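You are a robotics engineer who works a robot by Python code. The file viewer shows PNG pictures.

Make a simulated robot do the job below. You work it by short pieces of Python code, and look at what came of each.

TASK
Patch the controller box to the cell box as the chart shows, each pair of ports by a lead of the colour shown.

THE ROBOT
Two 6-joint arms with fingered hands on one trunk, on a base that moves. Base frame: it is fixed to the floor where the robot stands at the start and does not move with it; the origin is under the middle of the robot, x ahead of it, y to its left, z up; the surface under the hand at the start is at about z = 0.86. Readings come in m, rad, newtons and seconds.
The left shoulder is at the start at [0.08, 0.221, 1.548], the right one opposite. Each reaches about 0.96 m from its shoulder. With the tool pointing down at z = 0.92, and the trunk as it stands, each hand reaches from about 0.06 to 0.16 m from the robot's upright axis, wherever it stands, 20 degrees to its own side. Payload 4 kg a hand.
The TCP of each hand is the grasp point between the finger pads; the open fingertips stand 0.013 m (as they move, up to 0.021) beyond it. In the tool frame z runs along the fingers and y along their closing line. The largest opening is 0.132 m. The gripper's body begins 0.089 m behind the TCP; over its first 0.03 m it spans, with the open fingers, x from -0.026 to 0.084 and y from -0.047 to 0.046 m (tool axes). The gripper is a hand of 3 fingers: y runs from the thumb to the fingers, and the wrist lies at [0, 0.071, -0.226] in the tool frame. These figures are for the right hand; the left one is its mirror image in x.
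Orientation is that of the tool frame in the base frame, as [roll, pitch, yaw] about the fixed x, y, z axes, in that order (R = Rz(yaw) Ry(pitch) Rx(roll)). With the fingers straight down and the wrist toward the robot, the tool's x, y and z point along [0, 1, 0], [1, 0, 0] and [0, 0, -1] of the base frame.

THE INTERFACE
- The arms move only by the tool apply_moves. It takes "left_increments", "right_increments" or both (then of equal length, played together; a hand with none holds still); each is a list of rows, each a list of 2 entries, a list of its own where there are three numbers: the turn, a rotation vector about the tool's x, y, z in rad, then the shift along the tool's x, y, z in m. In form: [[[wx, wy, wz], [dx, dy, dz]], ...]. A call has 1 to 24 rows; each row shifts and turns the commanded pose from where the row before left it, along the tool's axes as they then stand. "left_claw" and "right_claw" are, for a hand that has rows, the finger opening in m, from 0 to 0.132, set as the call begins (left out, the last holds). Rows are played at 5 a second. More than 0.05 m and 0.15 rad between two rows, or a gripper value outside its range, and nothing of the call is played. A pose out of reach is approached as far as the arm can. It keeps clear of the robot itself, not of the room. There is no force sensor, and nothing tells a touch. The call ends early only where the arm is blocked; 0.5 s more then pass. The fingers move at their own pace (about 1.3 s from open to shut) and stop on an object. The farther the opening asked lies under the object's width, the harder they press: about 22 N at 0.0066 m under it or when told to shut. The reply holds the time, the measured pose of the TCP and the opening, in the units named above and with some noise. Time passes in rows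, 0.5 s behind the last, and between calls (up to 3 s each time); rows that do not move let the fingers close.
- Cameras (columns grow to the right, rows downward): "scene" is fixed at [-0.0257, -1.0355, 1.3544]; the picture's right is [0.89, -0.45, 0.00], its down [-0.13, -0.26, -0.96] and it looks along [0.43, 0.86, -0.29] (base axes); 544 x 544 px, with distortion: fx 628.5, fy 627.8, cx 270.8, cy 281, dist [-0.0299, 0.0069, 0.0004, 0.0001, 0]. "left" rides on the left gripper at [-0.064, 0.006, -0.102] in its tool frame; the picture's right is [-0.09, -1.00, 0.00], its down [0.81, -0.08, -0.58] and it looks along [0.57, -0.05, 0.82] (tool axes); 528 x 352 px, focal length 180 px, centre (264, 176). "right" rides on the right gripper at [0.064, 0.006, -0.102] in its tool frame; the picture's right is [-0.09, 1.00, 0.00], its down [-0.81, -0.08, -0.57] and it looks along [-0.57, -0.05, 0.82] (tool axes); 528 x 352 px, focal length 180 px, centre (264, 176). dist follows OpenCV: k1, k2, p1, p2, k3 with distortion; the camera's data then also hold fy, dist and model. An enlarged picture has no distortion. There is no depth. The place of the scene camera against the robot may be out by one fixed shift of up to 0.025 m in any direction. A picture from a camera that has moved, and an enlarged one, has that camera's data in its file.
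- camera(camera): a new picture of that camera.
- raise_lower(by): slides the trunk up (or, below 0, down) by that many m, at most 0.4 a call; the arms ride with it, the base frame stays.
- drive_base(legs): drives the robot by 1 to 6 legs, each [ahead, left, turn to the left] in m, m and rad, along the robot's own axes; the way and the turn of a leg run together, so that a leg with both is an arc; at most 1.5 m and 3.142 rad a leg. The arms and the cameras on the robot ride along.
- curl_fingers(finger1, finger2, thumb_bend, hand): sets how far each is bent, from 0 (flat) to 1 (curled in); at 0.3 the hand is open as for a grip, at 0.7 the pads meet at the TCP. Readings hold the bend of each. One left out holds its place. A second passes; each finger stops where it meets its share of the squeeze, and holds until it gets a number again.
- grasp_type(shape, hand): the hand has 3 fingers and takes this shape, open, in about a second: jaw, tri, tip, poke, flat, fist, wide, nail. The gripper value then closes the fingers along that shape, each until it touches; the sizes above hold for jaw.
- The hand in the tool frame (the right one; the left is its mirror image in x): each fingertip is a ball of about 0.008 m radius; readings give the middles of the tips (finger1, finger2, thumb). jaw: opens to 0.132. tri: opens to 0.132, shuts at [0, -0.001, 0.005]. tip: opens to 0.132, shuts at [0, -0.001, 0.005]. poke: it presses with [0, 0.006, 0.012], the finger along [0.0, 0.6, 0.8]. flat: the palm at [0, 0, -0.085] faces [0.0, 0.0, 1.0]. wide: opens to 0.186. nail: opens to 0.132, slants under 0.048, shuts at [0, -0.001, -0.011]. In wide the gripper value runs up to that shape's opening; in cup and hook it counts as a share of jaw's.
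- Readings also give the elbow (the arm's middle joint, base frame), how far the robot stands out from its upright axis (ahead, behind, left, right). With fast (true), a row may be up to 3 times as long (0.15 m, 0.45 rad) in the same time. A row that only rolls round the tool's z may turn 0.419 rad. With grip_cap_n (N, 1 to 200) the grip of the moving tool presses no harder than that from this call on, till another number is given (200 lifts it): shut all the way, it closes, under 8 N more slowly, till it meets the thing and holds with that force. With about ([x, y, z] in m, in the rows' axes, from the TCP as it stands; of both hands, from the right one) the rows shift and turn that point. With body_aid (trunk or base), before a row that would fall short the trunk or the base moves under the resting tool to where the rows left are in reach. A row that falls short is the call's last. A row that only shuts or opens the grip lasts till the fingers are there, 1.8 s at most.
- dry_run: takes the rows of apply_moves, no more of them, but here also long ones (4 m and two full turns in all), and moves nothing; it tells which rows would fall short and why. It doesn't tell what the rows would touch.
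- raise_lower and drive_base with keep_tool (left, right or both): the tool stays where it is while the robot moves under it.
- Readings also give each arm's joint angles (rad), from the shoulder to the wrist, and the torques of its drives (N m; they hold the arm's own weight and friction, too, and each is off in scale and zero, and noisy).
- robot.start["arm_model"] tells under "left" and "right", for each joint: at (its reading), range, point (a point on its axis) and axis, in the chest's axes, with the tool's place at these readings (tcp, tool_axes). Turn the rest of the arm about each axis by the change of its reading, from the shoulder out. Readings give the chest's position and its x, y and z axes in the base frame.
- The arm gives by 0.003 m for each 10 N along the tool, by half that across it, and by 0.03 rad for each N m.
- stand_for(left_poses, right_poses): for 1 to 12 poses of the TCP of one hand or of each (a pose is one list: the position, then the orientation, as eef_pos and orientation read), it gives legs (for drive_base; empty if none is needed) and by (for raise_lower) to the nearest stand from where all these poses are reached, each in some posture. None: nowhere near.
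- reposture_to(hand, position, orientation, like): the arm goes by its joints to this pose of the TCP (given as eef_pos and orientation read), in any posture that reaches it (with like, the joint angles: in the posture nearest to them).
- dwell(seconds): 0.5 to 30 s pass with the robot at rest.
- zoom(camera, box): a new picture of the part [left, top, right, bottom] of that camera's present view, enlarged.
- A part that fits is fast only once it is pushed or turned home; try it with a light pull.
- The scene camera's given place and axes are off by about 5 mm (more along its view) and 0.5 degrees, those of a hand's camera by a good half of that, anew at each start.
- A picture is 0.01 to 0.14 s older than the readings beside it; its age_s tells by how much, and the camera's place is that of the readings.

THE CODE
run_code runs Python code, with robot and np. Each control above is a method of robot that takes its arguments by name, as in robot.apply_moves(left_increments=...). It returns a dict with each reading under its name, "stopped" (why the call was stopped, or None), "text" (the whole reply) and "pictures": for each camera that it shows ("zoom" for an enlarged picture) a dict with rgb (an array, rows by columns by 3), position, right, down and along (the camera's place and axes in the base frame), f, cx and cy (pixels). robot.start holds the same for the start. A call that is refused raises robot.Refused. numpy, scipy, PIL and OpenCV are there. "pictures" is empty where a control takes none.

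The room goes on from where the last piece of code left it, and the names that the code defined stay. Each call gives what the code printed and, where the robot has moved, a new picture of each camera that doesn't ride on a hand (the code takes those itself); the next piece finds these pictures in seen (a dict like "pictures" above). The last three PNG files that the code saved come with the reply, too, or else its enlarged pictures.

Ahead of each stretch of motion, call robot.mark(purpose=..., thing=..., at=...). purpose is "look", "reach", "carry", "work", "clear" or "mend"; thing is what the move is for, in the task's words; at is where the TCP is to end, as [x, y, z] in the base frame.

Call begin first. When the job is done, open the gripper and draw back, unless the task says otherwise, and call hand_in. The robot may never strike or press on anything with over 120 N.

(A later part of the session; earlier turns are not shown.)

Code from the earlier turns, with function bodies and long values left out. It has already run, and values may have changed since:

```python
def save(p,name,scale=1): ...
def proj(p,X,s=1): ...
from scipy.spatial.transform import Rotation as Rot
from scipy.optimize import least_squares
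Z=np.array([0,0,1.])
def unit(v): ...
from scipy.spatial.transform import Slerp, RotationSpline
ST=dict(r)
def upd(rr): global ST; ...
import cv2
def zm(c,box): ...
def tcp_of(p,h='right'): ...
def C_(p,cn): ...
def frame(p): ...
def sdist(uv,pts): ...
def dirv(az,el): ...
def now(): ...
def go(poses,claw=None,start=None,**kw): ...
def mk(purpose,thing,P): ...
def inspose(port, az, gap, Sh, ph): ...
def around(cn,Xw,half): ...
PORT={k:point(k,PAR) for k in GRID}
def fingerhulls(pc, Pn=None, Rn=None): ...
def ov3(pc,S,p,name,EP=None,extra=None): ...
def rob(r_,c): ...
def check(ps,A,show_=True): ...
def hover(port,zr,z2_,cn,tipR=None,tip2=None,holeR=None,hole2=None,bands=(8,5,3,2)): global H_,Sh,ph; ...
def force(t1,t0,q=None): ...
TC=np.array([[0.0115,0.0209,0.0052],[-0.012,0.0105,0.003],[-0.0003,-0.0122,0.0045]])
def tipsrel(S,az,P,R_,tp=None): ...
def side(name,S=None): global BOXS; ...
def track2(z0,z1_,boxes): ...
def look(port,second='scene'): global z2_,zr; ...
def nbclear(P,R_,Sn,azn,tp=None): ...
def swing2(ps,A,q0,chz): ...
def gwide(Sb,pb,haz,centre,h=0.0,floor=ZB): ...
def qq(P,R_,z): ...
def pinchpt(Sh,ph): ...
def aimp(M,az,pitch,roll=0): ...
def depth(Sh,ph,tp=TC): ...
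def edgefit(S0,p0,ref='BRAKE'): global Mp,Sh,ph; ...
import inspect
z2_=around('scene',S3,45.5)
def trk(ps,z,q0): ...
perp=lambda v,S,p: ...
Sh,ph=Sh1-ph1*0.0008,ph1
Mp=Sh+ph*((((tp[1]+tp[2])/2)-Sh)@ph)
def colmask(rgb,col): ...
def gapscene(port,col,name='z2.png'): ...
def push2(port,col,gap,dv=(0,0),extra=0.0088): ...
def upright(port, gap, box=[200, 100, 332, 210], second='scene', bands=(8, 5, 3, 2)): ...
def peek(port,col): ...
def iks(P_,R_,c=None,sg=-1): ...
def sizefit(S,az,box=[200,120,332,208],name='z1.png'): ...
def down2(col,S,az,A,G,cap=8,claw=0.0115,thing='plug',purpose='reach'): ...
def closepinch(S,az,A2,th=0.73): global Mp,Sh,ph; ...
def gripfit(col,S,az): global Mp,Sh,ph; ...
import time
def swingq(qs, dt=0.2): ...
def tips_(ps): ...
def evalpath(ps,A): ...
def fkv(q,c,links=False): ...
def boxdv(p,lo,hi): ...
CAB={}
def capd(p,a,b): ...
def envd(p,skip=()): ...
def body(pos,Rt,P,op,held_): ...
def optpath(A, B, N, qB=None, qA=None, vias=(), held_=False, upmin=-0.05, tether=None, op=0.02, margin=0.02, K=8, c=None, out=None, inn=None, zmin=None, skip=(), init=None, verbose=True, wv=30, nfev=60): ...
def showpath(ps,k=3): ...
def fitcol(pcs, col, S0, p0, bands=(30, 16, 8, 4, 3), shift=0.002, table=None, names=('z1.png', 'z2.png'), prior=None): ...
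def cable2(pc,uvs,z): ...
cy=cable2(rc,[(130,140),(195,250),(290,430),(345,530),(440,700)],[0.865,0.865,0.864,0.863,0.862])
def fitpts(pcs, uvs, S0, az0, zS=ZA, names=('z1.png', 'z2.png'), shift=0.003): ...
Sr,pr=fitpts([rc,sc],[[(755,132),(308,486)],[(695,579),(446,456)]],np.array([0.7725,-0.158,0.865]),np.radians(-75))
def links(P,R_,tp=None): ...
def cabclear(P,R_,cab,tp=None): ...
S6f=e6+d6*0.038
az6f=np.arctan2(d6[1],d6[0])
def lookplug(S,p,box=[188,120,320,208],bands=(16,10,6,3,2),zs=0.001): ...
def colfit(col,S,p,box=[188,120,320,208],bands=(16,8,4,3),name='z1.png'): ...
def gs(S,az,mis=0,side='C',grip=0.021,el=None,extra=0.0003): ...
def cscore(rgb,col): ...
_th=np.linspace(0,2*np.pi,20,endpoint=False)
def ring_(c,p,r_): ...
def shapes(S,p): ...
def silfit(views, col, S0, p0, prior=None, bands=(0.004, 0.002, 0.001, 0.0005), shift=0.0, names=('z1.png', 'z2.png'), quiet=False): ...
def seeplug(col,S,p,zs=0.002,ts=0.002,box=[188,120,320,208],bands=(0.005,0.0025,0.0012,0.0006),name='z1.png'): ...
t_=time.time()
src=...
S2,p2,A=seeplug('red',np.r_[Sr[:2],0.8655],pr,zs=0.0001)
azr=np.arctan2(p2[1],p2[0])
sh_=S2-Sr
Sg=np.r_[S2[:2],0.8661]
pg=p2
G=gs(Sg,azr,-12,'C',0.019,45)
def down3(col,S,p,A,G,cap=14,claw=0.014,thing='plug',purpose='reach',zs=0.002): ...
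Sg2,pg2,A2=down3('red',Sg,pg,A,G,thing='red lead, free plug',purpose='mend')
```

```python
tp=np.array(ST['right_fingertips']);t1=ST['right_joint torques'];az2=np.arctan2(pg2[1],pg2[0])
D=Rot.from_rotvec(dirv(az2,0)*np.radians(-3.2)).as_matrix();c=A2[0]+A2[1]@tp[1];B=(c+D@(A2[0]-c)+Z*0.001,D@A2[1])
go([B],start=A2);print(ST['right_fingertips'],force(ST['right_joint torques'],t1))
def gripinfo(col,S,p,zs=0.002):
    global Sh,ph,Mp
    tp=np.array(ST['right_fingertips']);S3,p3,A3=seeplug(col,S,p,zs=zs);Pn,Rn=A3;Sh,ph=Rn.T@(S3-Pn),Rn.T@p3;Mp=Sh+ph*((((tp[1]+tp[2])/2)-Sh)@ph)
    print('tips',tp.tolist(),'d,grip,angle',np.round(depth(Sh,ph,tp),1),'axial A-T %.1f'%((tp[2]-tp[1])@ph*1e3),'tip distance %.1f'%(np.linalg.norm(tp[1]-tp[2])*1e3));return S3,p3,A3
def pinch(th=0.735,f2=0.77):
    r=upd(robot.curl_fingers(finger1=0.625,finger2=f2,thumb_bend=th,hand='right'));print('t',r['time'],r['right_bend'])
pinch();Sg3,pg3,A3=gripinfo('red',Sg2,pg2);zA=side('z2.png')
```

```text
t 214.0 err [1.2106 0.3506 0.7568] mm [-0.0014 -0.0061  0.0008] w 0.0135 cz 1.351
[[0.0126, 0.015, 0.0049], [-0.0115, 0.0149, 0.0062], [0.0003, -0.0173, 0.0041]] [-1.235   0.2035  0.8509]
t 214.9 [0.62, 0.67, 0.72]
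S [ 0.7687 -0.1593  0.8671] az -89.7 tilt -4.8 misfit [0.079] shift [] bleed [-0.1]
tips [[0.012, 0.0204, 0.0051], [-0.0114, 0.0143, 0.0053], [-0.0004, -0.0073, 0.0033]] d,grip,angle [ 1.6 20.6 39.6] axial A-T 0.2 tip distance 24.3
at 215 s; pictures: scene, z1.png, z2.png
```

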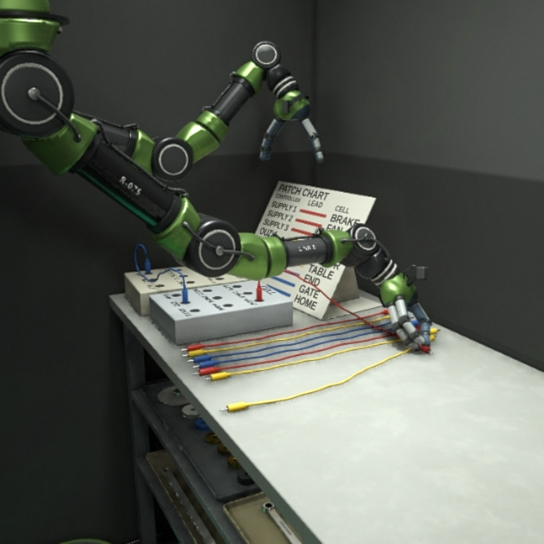

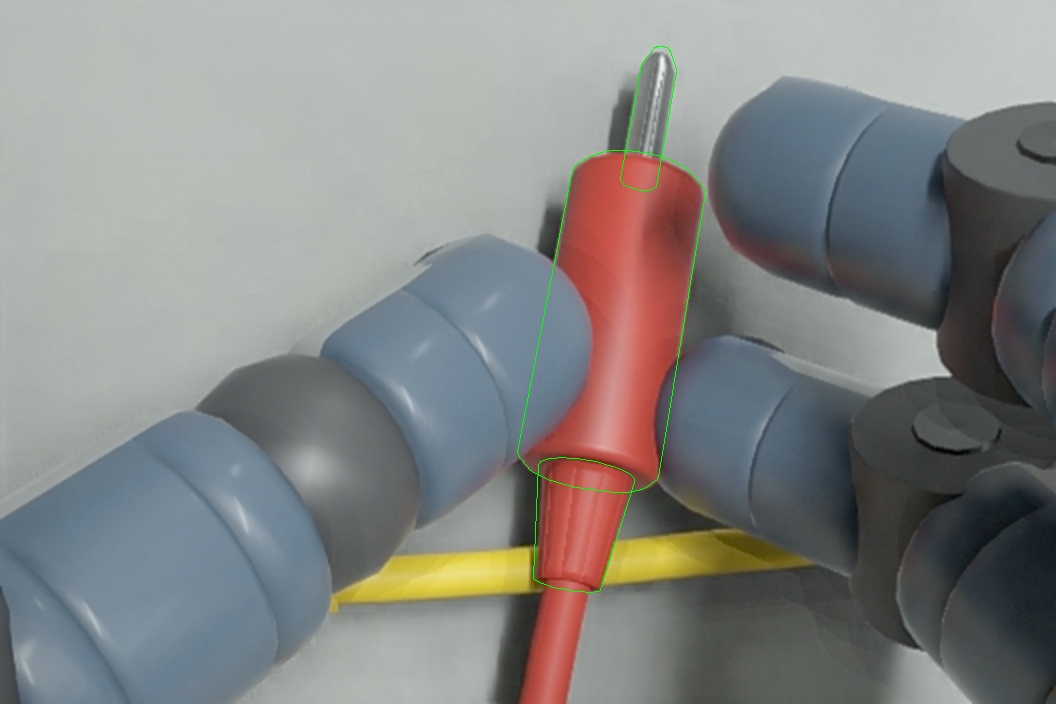

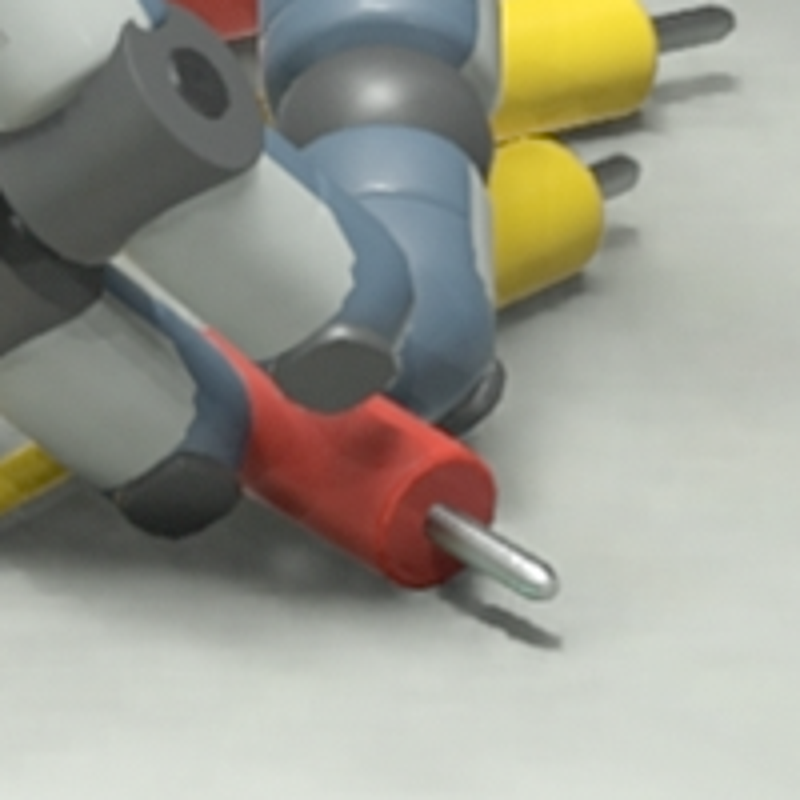

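```python
def ingrip(col,second='scene',name2='z2.png'):
    # plug in the pinch, from the hand camera and a second view
    global Sh,ph,Mp
    z_=zm('right',[200,115,332,203]);Pn,Rn=tcp_of(z_);rc=C_(z_,'right');V=[(rc,fingerhulls(rc,Pn,Rn))];tp=np.array(ST['right_fingertips'])
    if second: s_=C_(around(second,Pn,45.5 if second=='scene' else 44),second);V.append((s_,fingerhulls(s_,Pn,Rn)))
    S0,p0=Pn+Rn@Sh,Rn@ph
    S2,p2=silfit(V,col,S0,p0,prior=lambda S,p:np.r_[(p-p0)*1.0,(S-S0)/0.01],bands=(0.003,0.0015,0.0008),shift=0.002,names=('z1.png',name2),quiet=False)
    S1,p1=Rn.T@(S2-Pn),Rn.T@p2;print('in hand',S1,p1,'moved',(S1-Sh)*1e3,'turned %.1f'%np.degrees(np.arccos(np.clip(p1@ph,-1,1))),'d,grip,angle',np.round(depth(S1,p1,tp),1),'tip distance %.1f'%(np.linalg.norm(tp[1]-tp[2])*1e3))
    Sh,ph=S1,p1;Mp=Sh+ph*((((tp[1]+tp[2])/2)-Sh)@ph);return z_
z0=zm('right',[200,115,332,203])
mk('carry','red lead plug to SUPPLY 3',inspose('SUPPLY 3',-35,0.014,Sh,ph)[0])
r=upd(robot.raise_lower(by=0.10));print(r['stopped'],r['time'],r['chest position'],r['right_fingertips'])
z1_=ingrip('red');bx=[(480,190,640,290),(420,480,580,580),(330,260,470,370),(600,380,720,540)];print(track2(z0,z1_,bx))
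```

```text
None 216.8 [0.0055, 0.1689, 1.4505] [[0.012, 0.0204, 0.0051], [-0.0117, 0.0134, 0.005], [-0.0004, -0.0073, 0.0033]]
S [ 0.7667 -0.1586  0.9637] az -90.8 tilt -4.6 misfit [0.097, 0.352] shift [1.1 1.4] bleed [-0.7  1.6]
in hand [0.005  0.008  0.0223] [0.5919 0.2433 0.7684] moved [-0.3443  0.4602  1.1297] turned 1.1 d,grip,angle [ 2.3 21.7 39.8] tip distance 23.6
[(3, -1, 0.98), (-3, -2, 0.91), (4, 1, 0.9), (-3, 5, 0.88)]
at 217 s; pictures: scene, z1.png, z2.png
```

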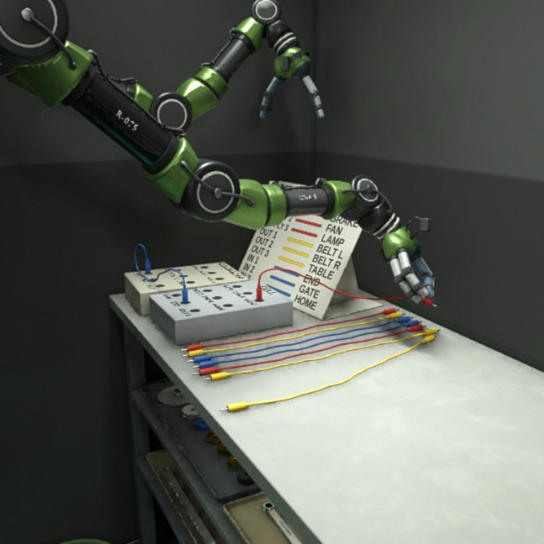

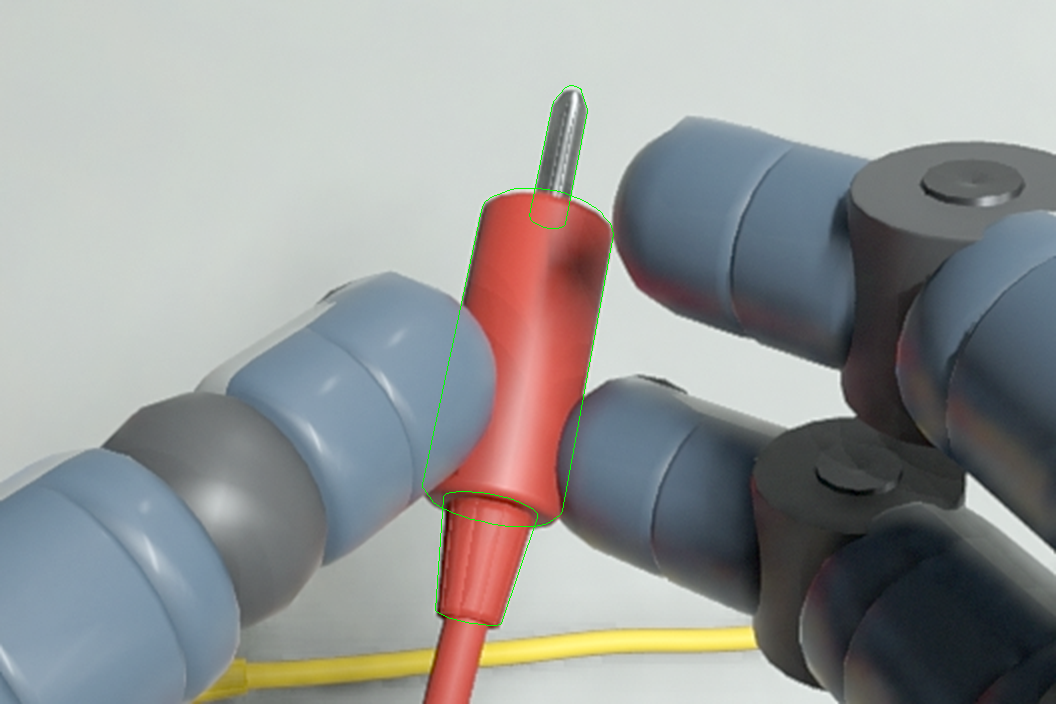

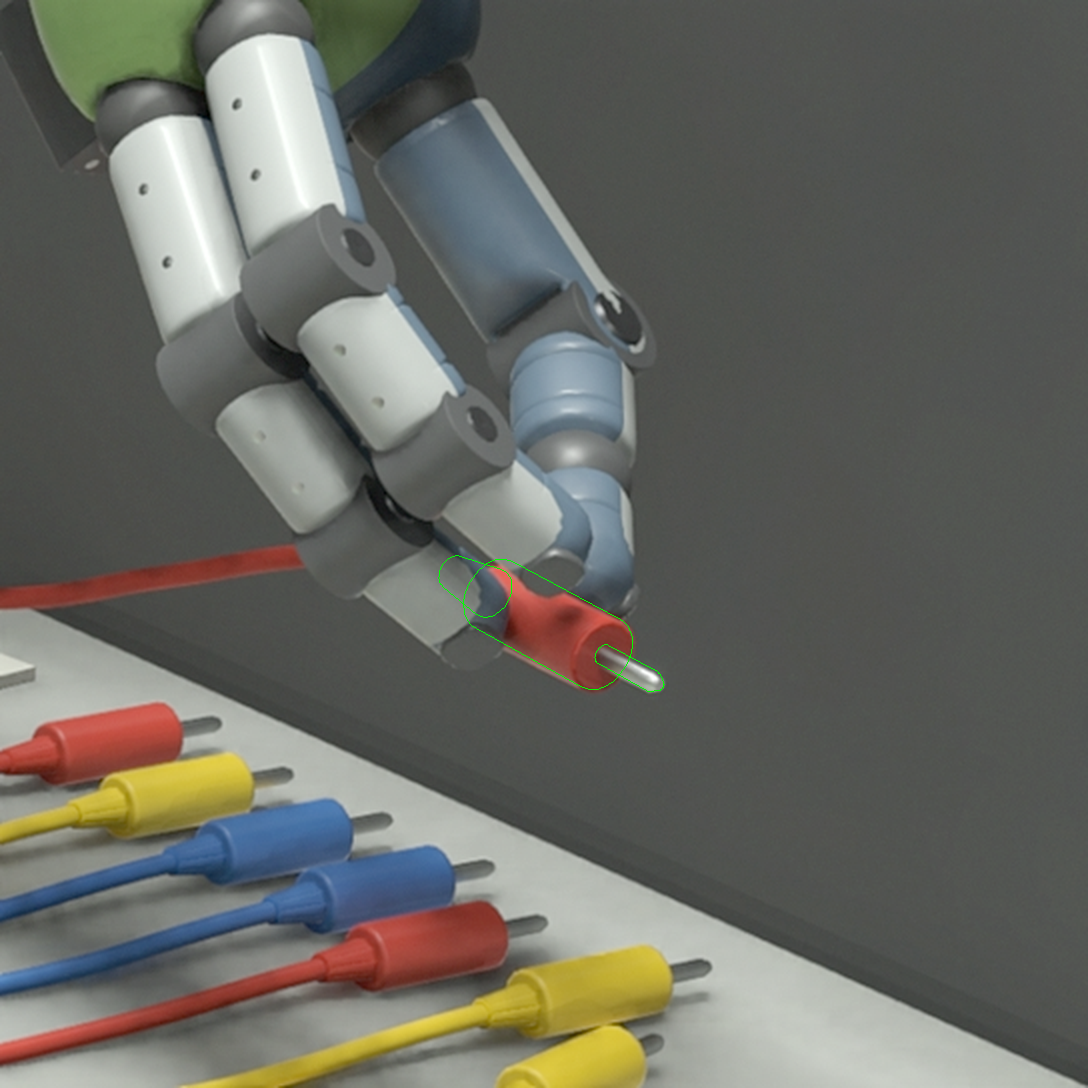

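```python
CAB.pop('red8',None);A=now();res=[]
for azl in (-30,-40):
    B=inspose('SUPPLY 3',azl,0.014,Sh,ph)
    if iks(*B) is None: print(azl,'far');continue
    ps,inf=optpath(A,B,44,vias=[(0.66,0.13,1.04)],held_=True,upmin=-0.025,tether=(PORT['LAMP']+[0,0,0.04],0.38),inn=(-Z,0.02),margin=0.025);showpath(ps,4);print(np.round(inf['sw'][0,::4,1],3),inf['Q'][-1]);res.append((ps,inf,B))
```

```text
{'cost': 0.21, 'pen': {'len': 0.07, 'rot': 0.05, 'q': 0.03, 'acc': 0.03, 'qacc': 0.02}, 'clear': {'ctrl': 0.025, 'chart': 0.037}, 'wmax': 0.061, 'vmax': 0.02, 'upmin': -0.026, 'end': [0.048, -0.026]}
[[0.769, -0.135, 0.964], [0.761, -0.113, 0.962], [0.749, -0.081, 0.966], [0.73, -0.038, 0.98], [0.704, 0.014, 1.007], [0.677, 0.078, 1.031], [0.654, 0.153, 1.04], [0.627, 0.228, 1.034], [0.59, 0.29, 1.024], [0.554, 0.326, 1.012], [0.534, 0.335, 0.989]]
[-0.    -0.003 -0.007 -0.012 -0.018 -0.023 -0.024 -0.021 -0.02  -0.022 -0.025] [-0.4001  0.7753  0.      0.6488  1.1384 -1.4431  2.183 ]
{'cost': 0.21, 'pen': {'len': 0.07, 'rot': 0.05, 'q': 0.02, 'acc': 0.04, 'qacc': 0.02}, 'clear': {'ctrl': 0.026}, 'wmax': 0.06, 'vmax': 0.022, 'upmin': -0.027, 'end': [0.052, -0.027]}
[[0.769, -0.135, 0.965], [0.758, -0.12, 0.97], [0.742, -0.097, 0.983], [0.723, -0.066, 1.002], [0.7, -0.025, 1.025], [0.682, 0.031, 1.04], [0.666, 0.104, 1.042], [0.641, 0.185, 1.036], [0.603, 0.263, 1.027], [0.561, 0.317, 1.015], [0.535, 0.334, 0.991]]
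[-0.    -0.002 -0.006 -0.011 -0.016 -0.02  -0.022 -0.021 -0.02  -0.021 -0.025] [-0.3878  0.6257  0.      0.9186  1.1209 -1.3479  2.3632]
at 217 s; pictures: 920_zoom.png
```

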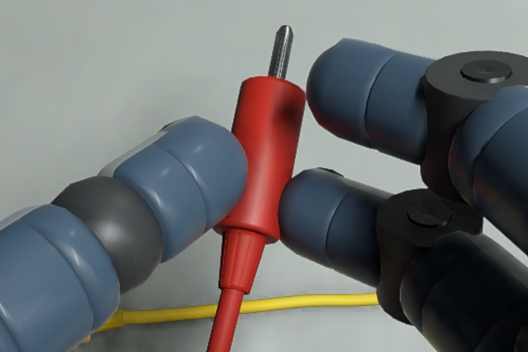

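```python
ps,inf,B=res[1]
if check(ps,A):
    go(ps[:22],start=A);z2g=ingrip('red');print(track2(z1_,z2g,bx));save(zm('scene',[200,150,460,380]),'z3.png',2)
```

```text
right 44 rows; far: [] min margin 0.18 max step 0.06 end q [-0.39  0.63  0.    0.92  1.12 -1.35  2.36]
right clear {'table': (0.085, 43, 0), 'back': (0.086, 2, 6), 'left': (0.156, 40, 2), 'cell': (0.036, 43, 0), 'ctrl': (0.025, 43, 0), 'chart': (0.054, 26, 8)}
every row is in reach
t 221.8 err [-1.5321 -1.5646  2.4727] mm [-0.0009  0.0027 -0.0011] w 0.0141 cz 1.4506
S [0.6797 0.03   1.0288] az -80.4 tilt -42.9 misfit [0.161, 0.16] shift [-1.   2.6] bleed [-1.1  0.1]
in hand [0.0046 0.0084 0.022 ] [0.5813 0.2664 0.7689] moved [-0.3457  0.4151 -0.2464] turned 1.5 d,grip,angle [ 2.5 21.5 39.7] tip distance 22.6
[(6, 5, 0.81), (-3, 3, 0.9), (12, 8, 0.69), (0, 0, 0.49)]
at 222 s; pictures: scene, z1.png, z2.png, z3.png
```

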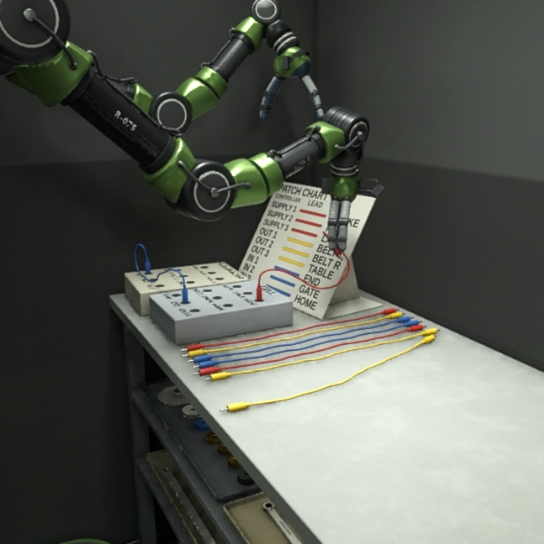

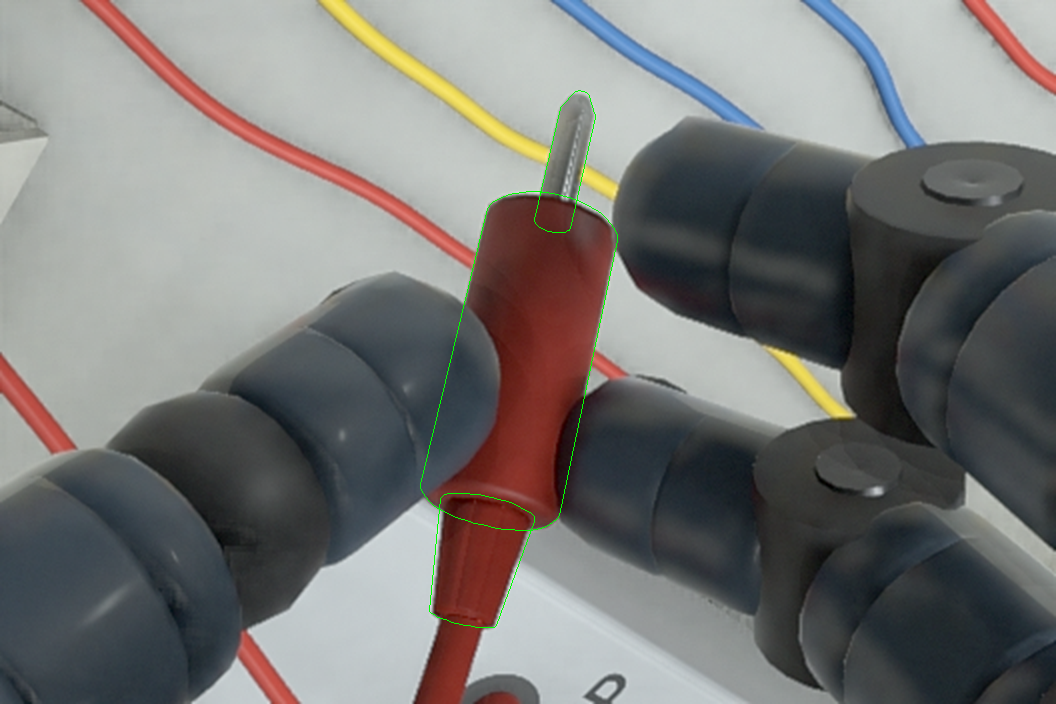

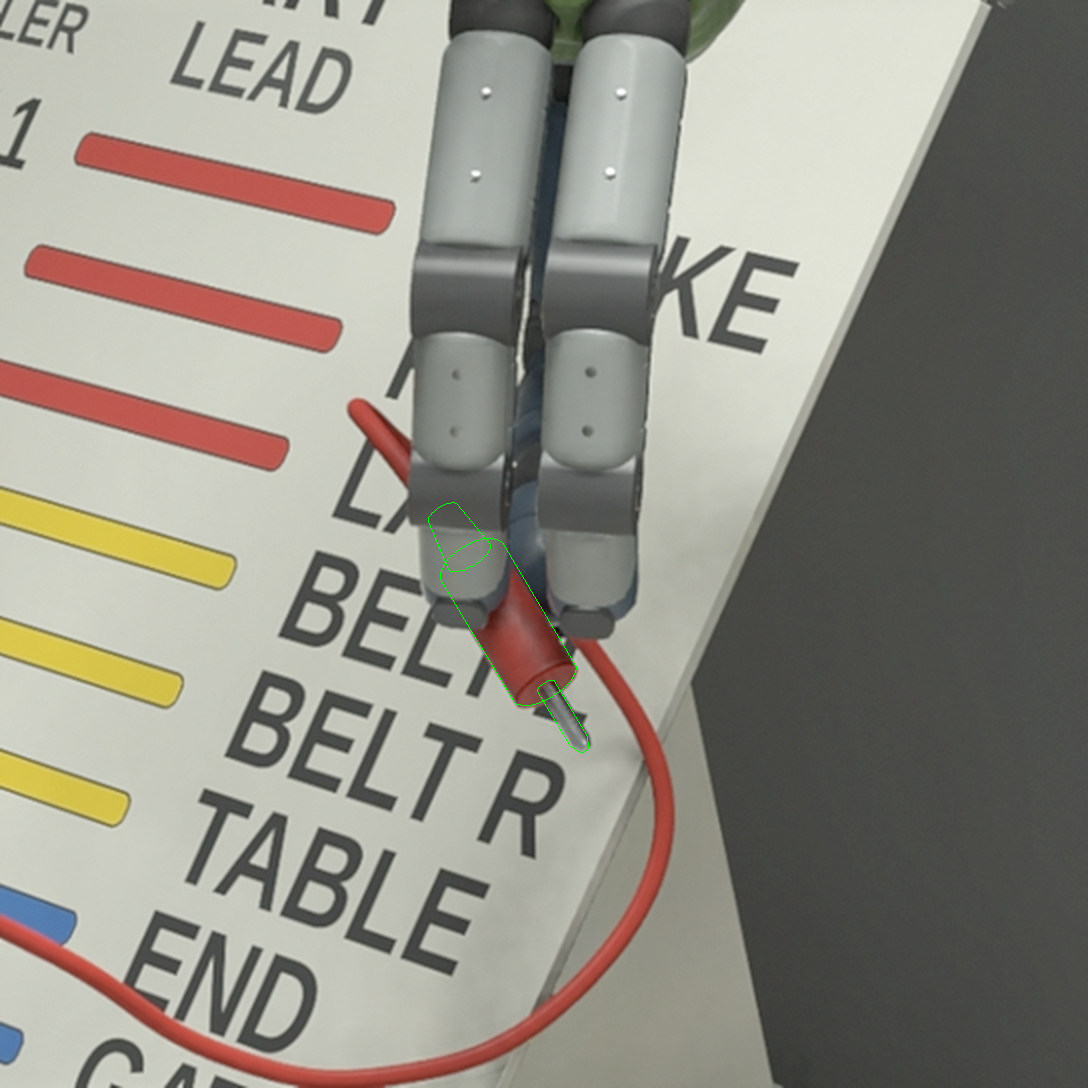

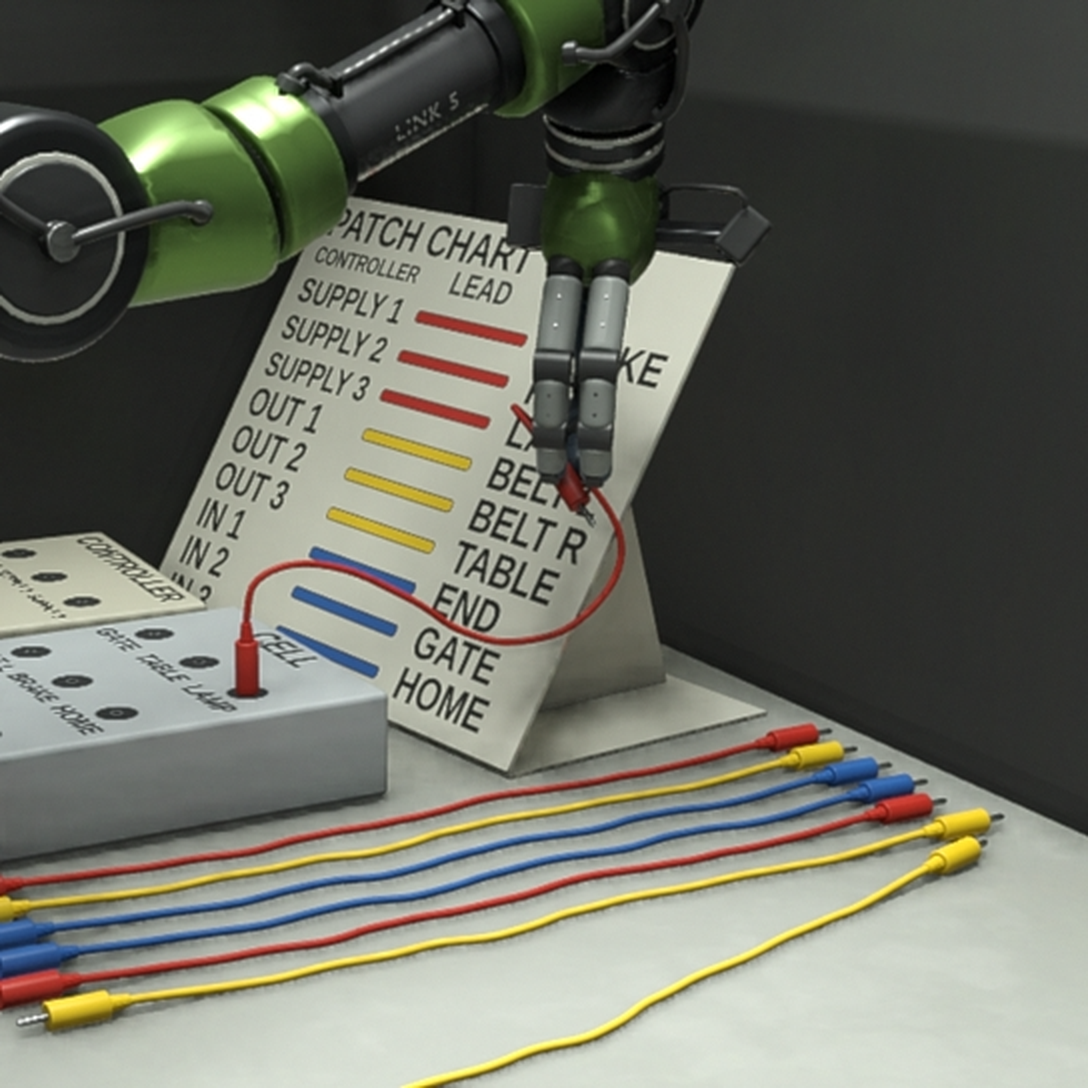

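```python
zl=around('left',np.array([0.68,0.08,0.97]),75);save(zl,'z1.png',2)
zr=robot.camera(camera='right')['pictures']['right'];save(zr,'z2.png',2)
```

```text
at 222 s; pictures: z1.png, z2.png
```

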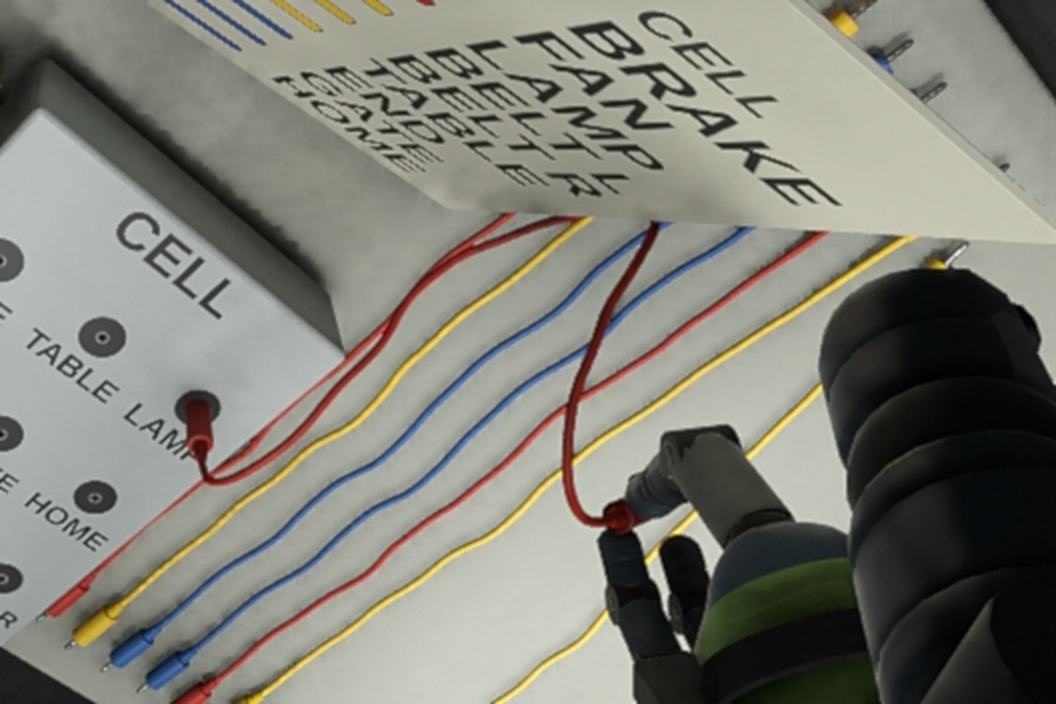

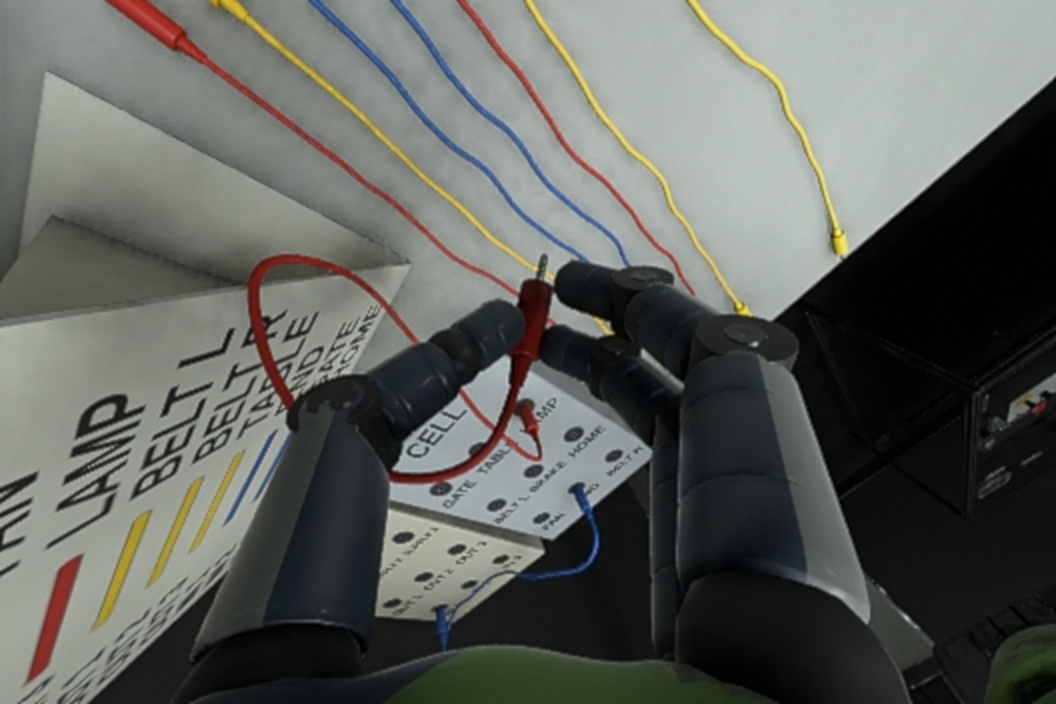

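```python
A=now();B=inspose('SUPPLY 3',-40,0.014,Sh,ph)
ps,inf=optpath(A,B,30,vias=[(0.605,0.09,1.085),(0.57,0.22,1.07)],held_=True,upmin=-0.015,inn=(-Z,0.02),margin=0.025);showpath(ps,3);print(np.round(inf['sw'][0,::3,1],3))
if check(ps,A):
    go(ps[:15],start=A);z3g=ingrip('red');print(track2(z2g,z3g,bx));save(robot.camera(camera='right')['pictures']['right'],'z2.png',2);save(zm('scene',[180,130,440,360]),'z3.png',2)
```

```text
{'cost': 0.19, 'pen': {'len': 0.05, 'rot': 0.02, 'acc': 0.05, 'qacc': 0.03, 'via0': 0.02}, 'clear': {'ctrl': 0.024}, 'wmax': 0.054, 'vmax': 0.018, 'upmin': -0.015, 'end': [0.007, -0.009]}
[[0.673, 0.049, 1.046], [0.635, 0.063, 1.069], [0.609, 0.093, 1.08], [0.595, 0.139, 1.08], [0.581, 0.189, 1.076], [0.565, 0.235, 1.066], [0.552, 0.276, 1.049], [0.542, 0.309, 1.026], [0.535, 0.33, 1.003], [0.533, 0.335, 0.979]]
[-0.    -0.009 -0.015 -0.014 -0.009 -0.006 -0.005 -0.005 -0.007 -0.008]
right 30 rows; far: [] min margin 0.15 max step 0.06 end q [-0.38  0.62  0.    0.93  1.14 -1.34  2.34]
right clear {'table': (0.085, 29, 0), 'back': (0.134, 0, 8), 'left': (0.157, 28, 2), 'cell': (0.036, 29, 0), 'ctrl': (0.025, 29, 0), 'chart': (0.071, 0, 5)}
every row is in reach
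t 226.4 err [-1.7548 -1.5109 -1.2625] mm [ 0.     -0.0002 -0.0016] w 0.014 cz 1.4504
S [0.5708 0.2099 1.0472] az -72.2 tilt -68.8 misfit [0.071, 0.12] shift [-1.3  1.1] bleed [0.2 0.4]
in hand [0.005  0.0085 0.0213] [0.6151 0.275  0.7389] moved [ 0.3959  0.0621 -0.7252] turned 2.6 d,grip,angle [ 2.7 21.1 42.4] tip distance 22.6
[(1, -2, 0.88), (-1, 3, 0.84), (-27, 18, 0.63), (-3, 13, 0.26)]
at 226 s; pictures: scene, z1.png, z2.png, z3.png
```

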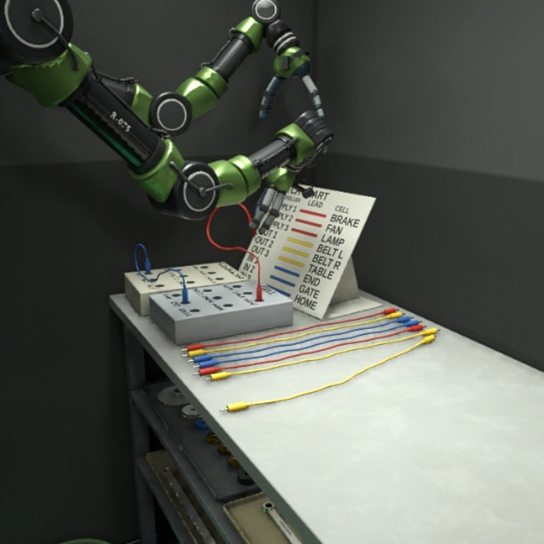

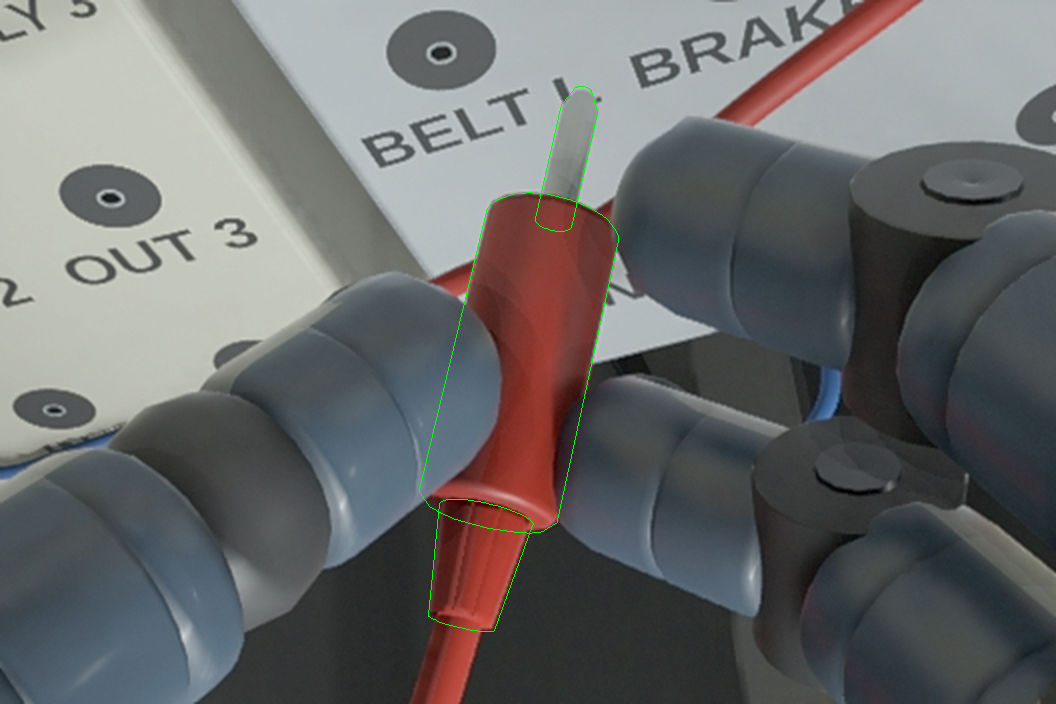

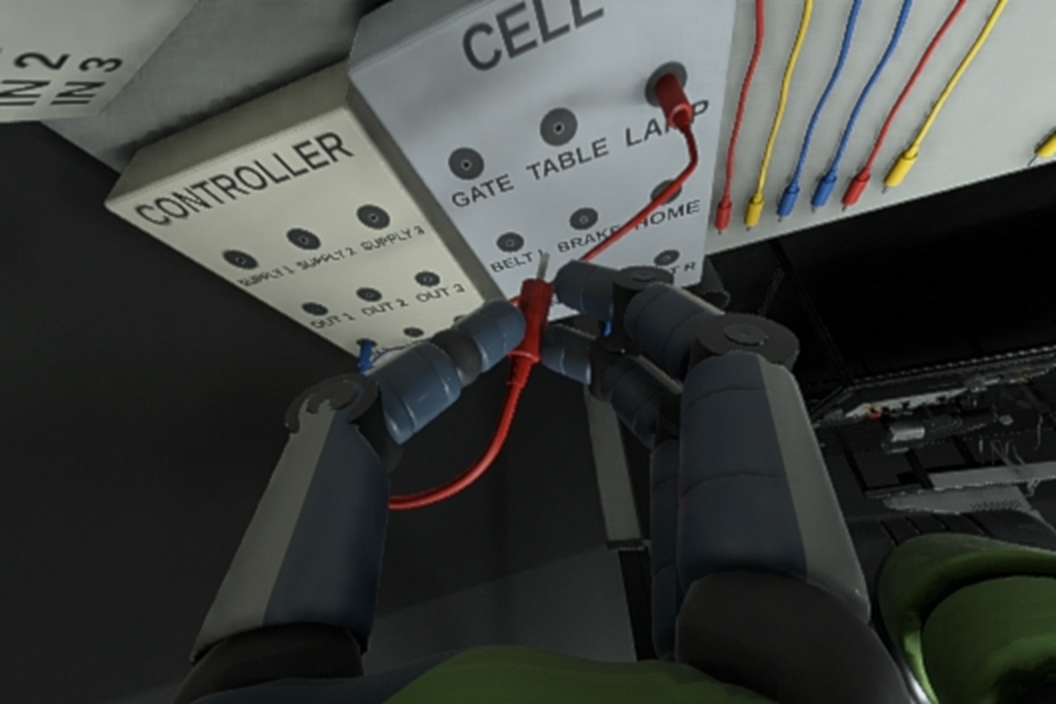

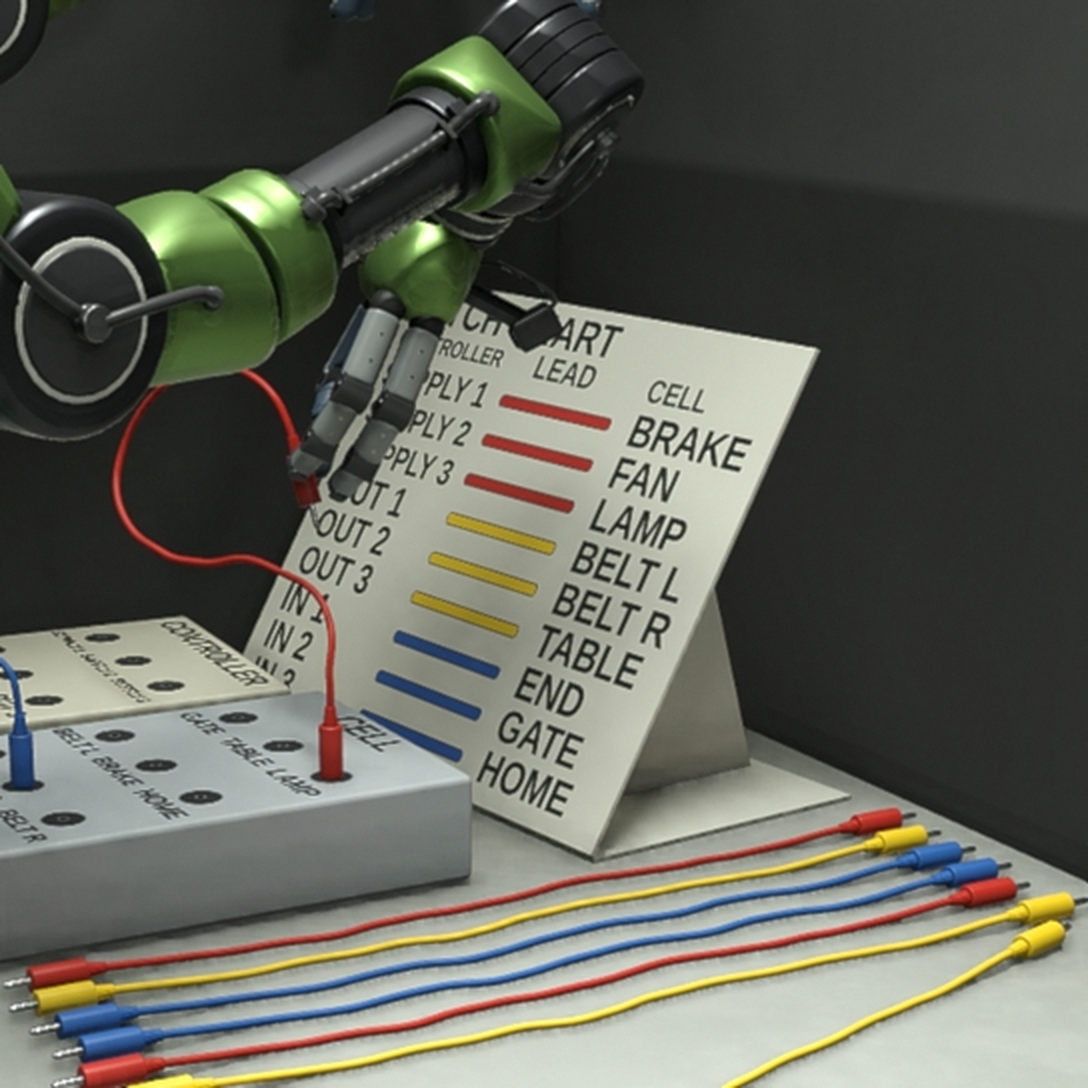

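```python
go(ps[15:],start=ps[14]);print(ST['right_fingertips']);look('SUPPLY 3');save(zm('scene',[110,150,370,380]),'z3.png',2)
```

```text
t 230.0 err [-1.7556 -1.9675 -1.8041] mm [-0.0009 -0.0052  0.0031] w 0.014 cz 1.4504
[[0.012, 0.0204, 0.0051], [-0.0117, 0.0134, 0.005], [-0.0007, -0.0062, 0.0028]]
crop origin (384, 408)
at 230 s; pictures: scene, z1.png, z2.png, z3.png
```

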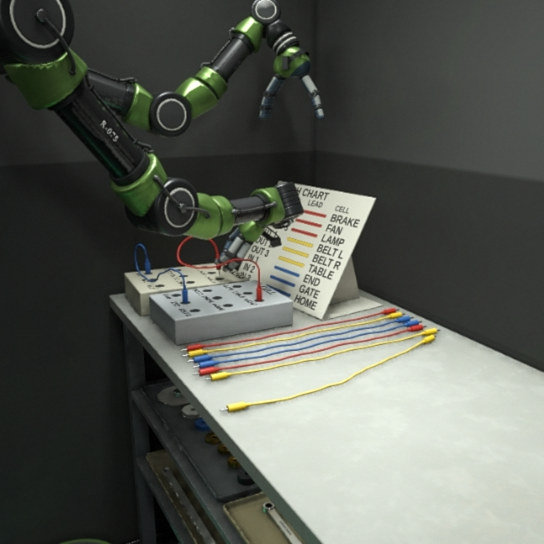

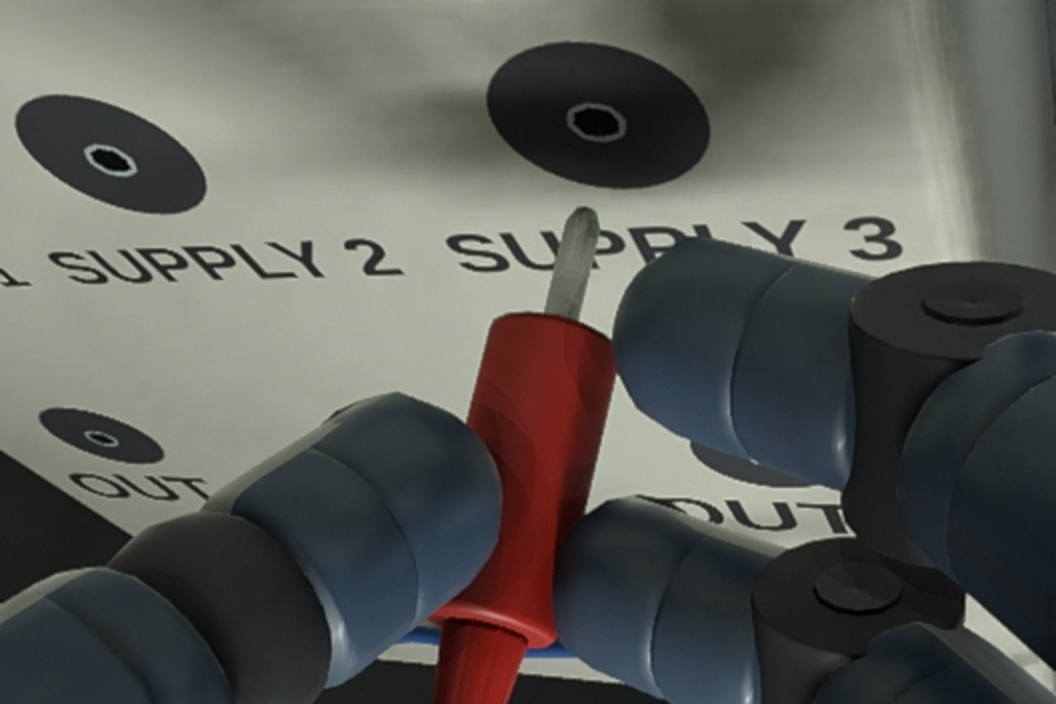

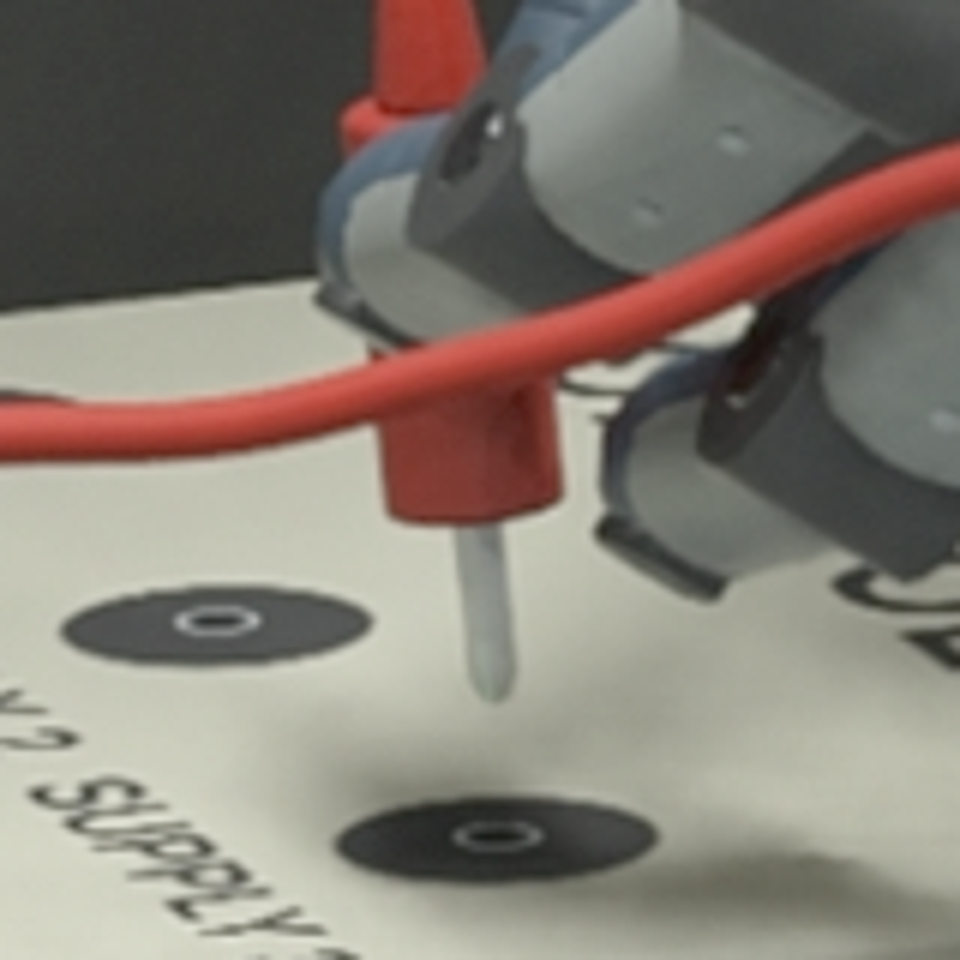

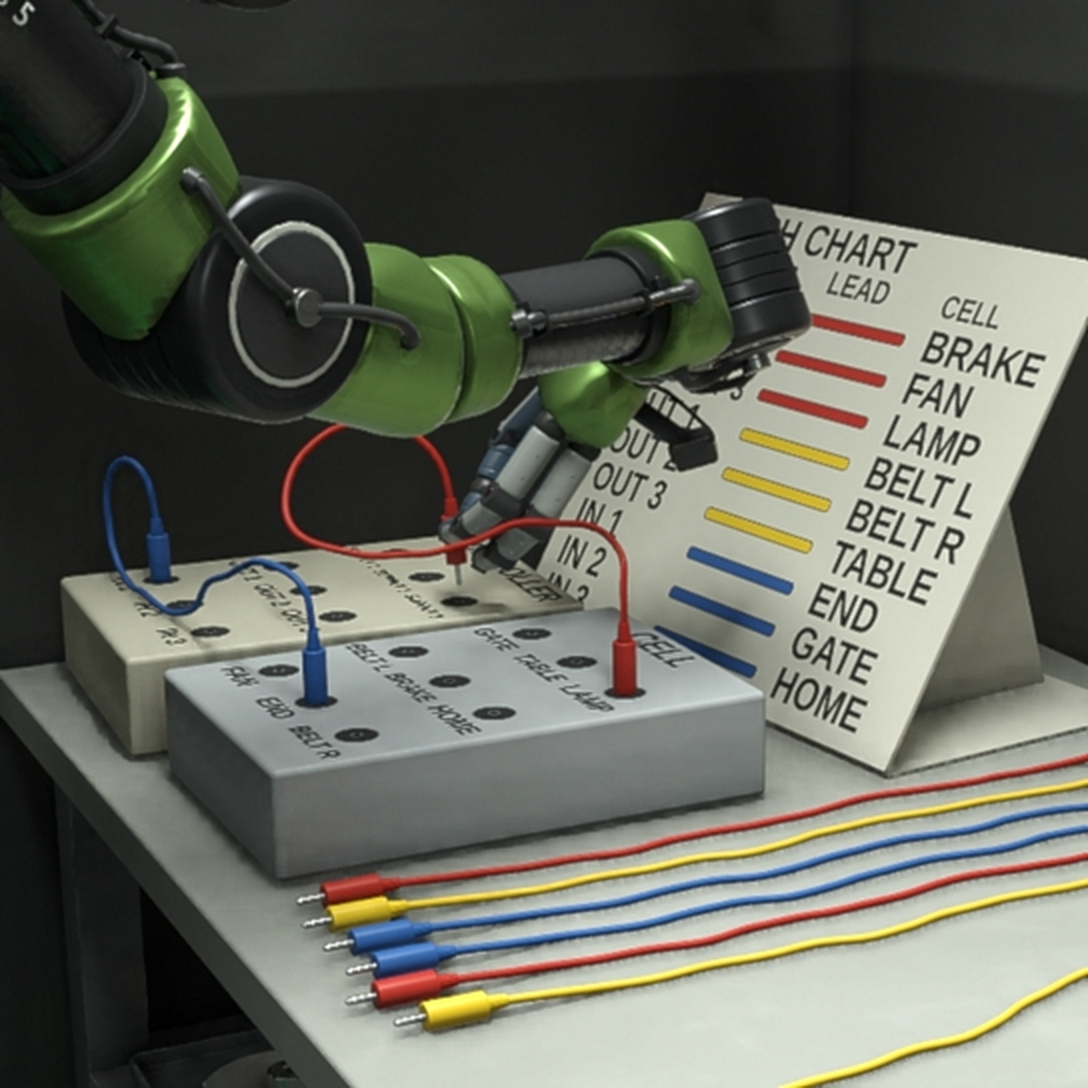

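```python
tip,p2=hover('SUPPLY 3',zr,z2_,'scene',tipR=(586,207),tip2=(384+494/3,408+701/3))
tp=np.array(ST['right_fingertips']);print(depth(Sh,ph,tp),[round((Sh-t)@ph*1e3,1) for t in tp])
```

```text
tip by eye [-0.1419 -0.9038  9.9606] [np.float64(3.186846130391694e-05), np.float64(3.186846130406513e-05)]
holes [596.977  119.8292] [548.9703 687.653 ] tip [-0.0813 -0.9769  9.81  ] p [ 0.0604 -0.0409 -0.9973] tool [0.0045 0.0086 0.0231] [0.6323 0.2831 0.7212] fit 0.18 [[28, 10, 33], [33, 13, 38]]
(4.688926786641397, 22.01622475227439, 43.84701899915695) [np.float64(4.9), np.float64(21.9), np.float64(22.1)]
at 230 s; pictures: z1.png, z2.png
```

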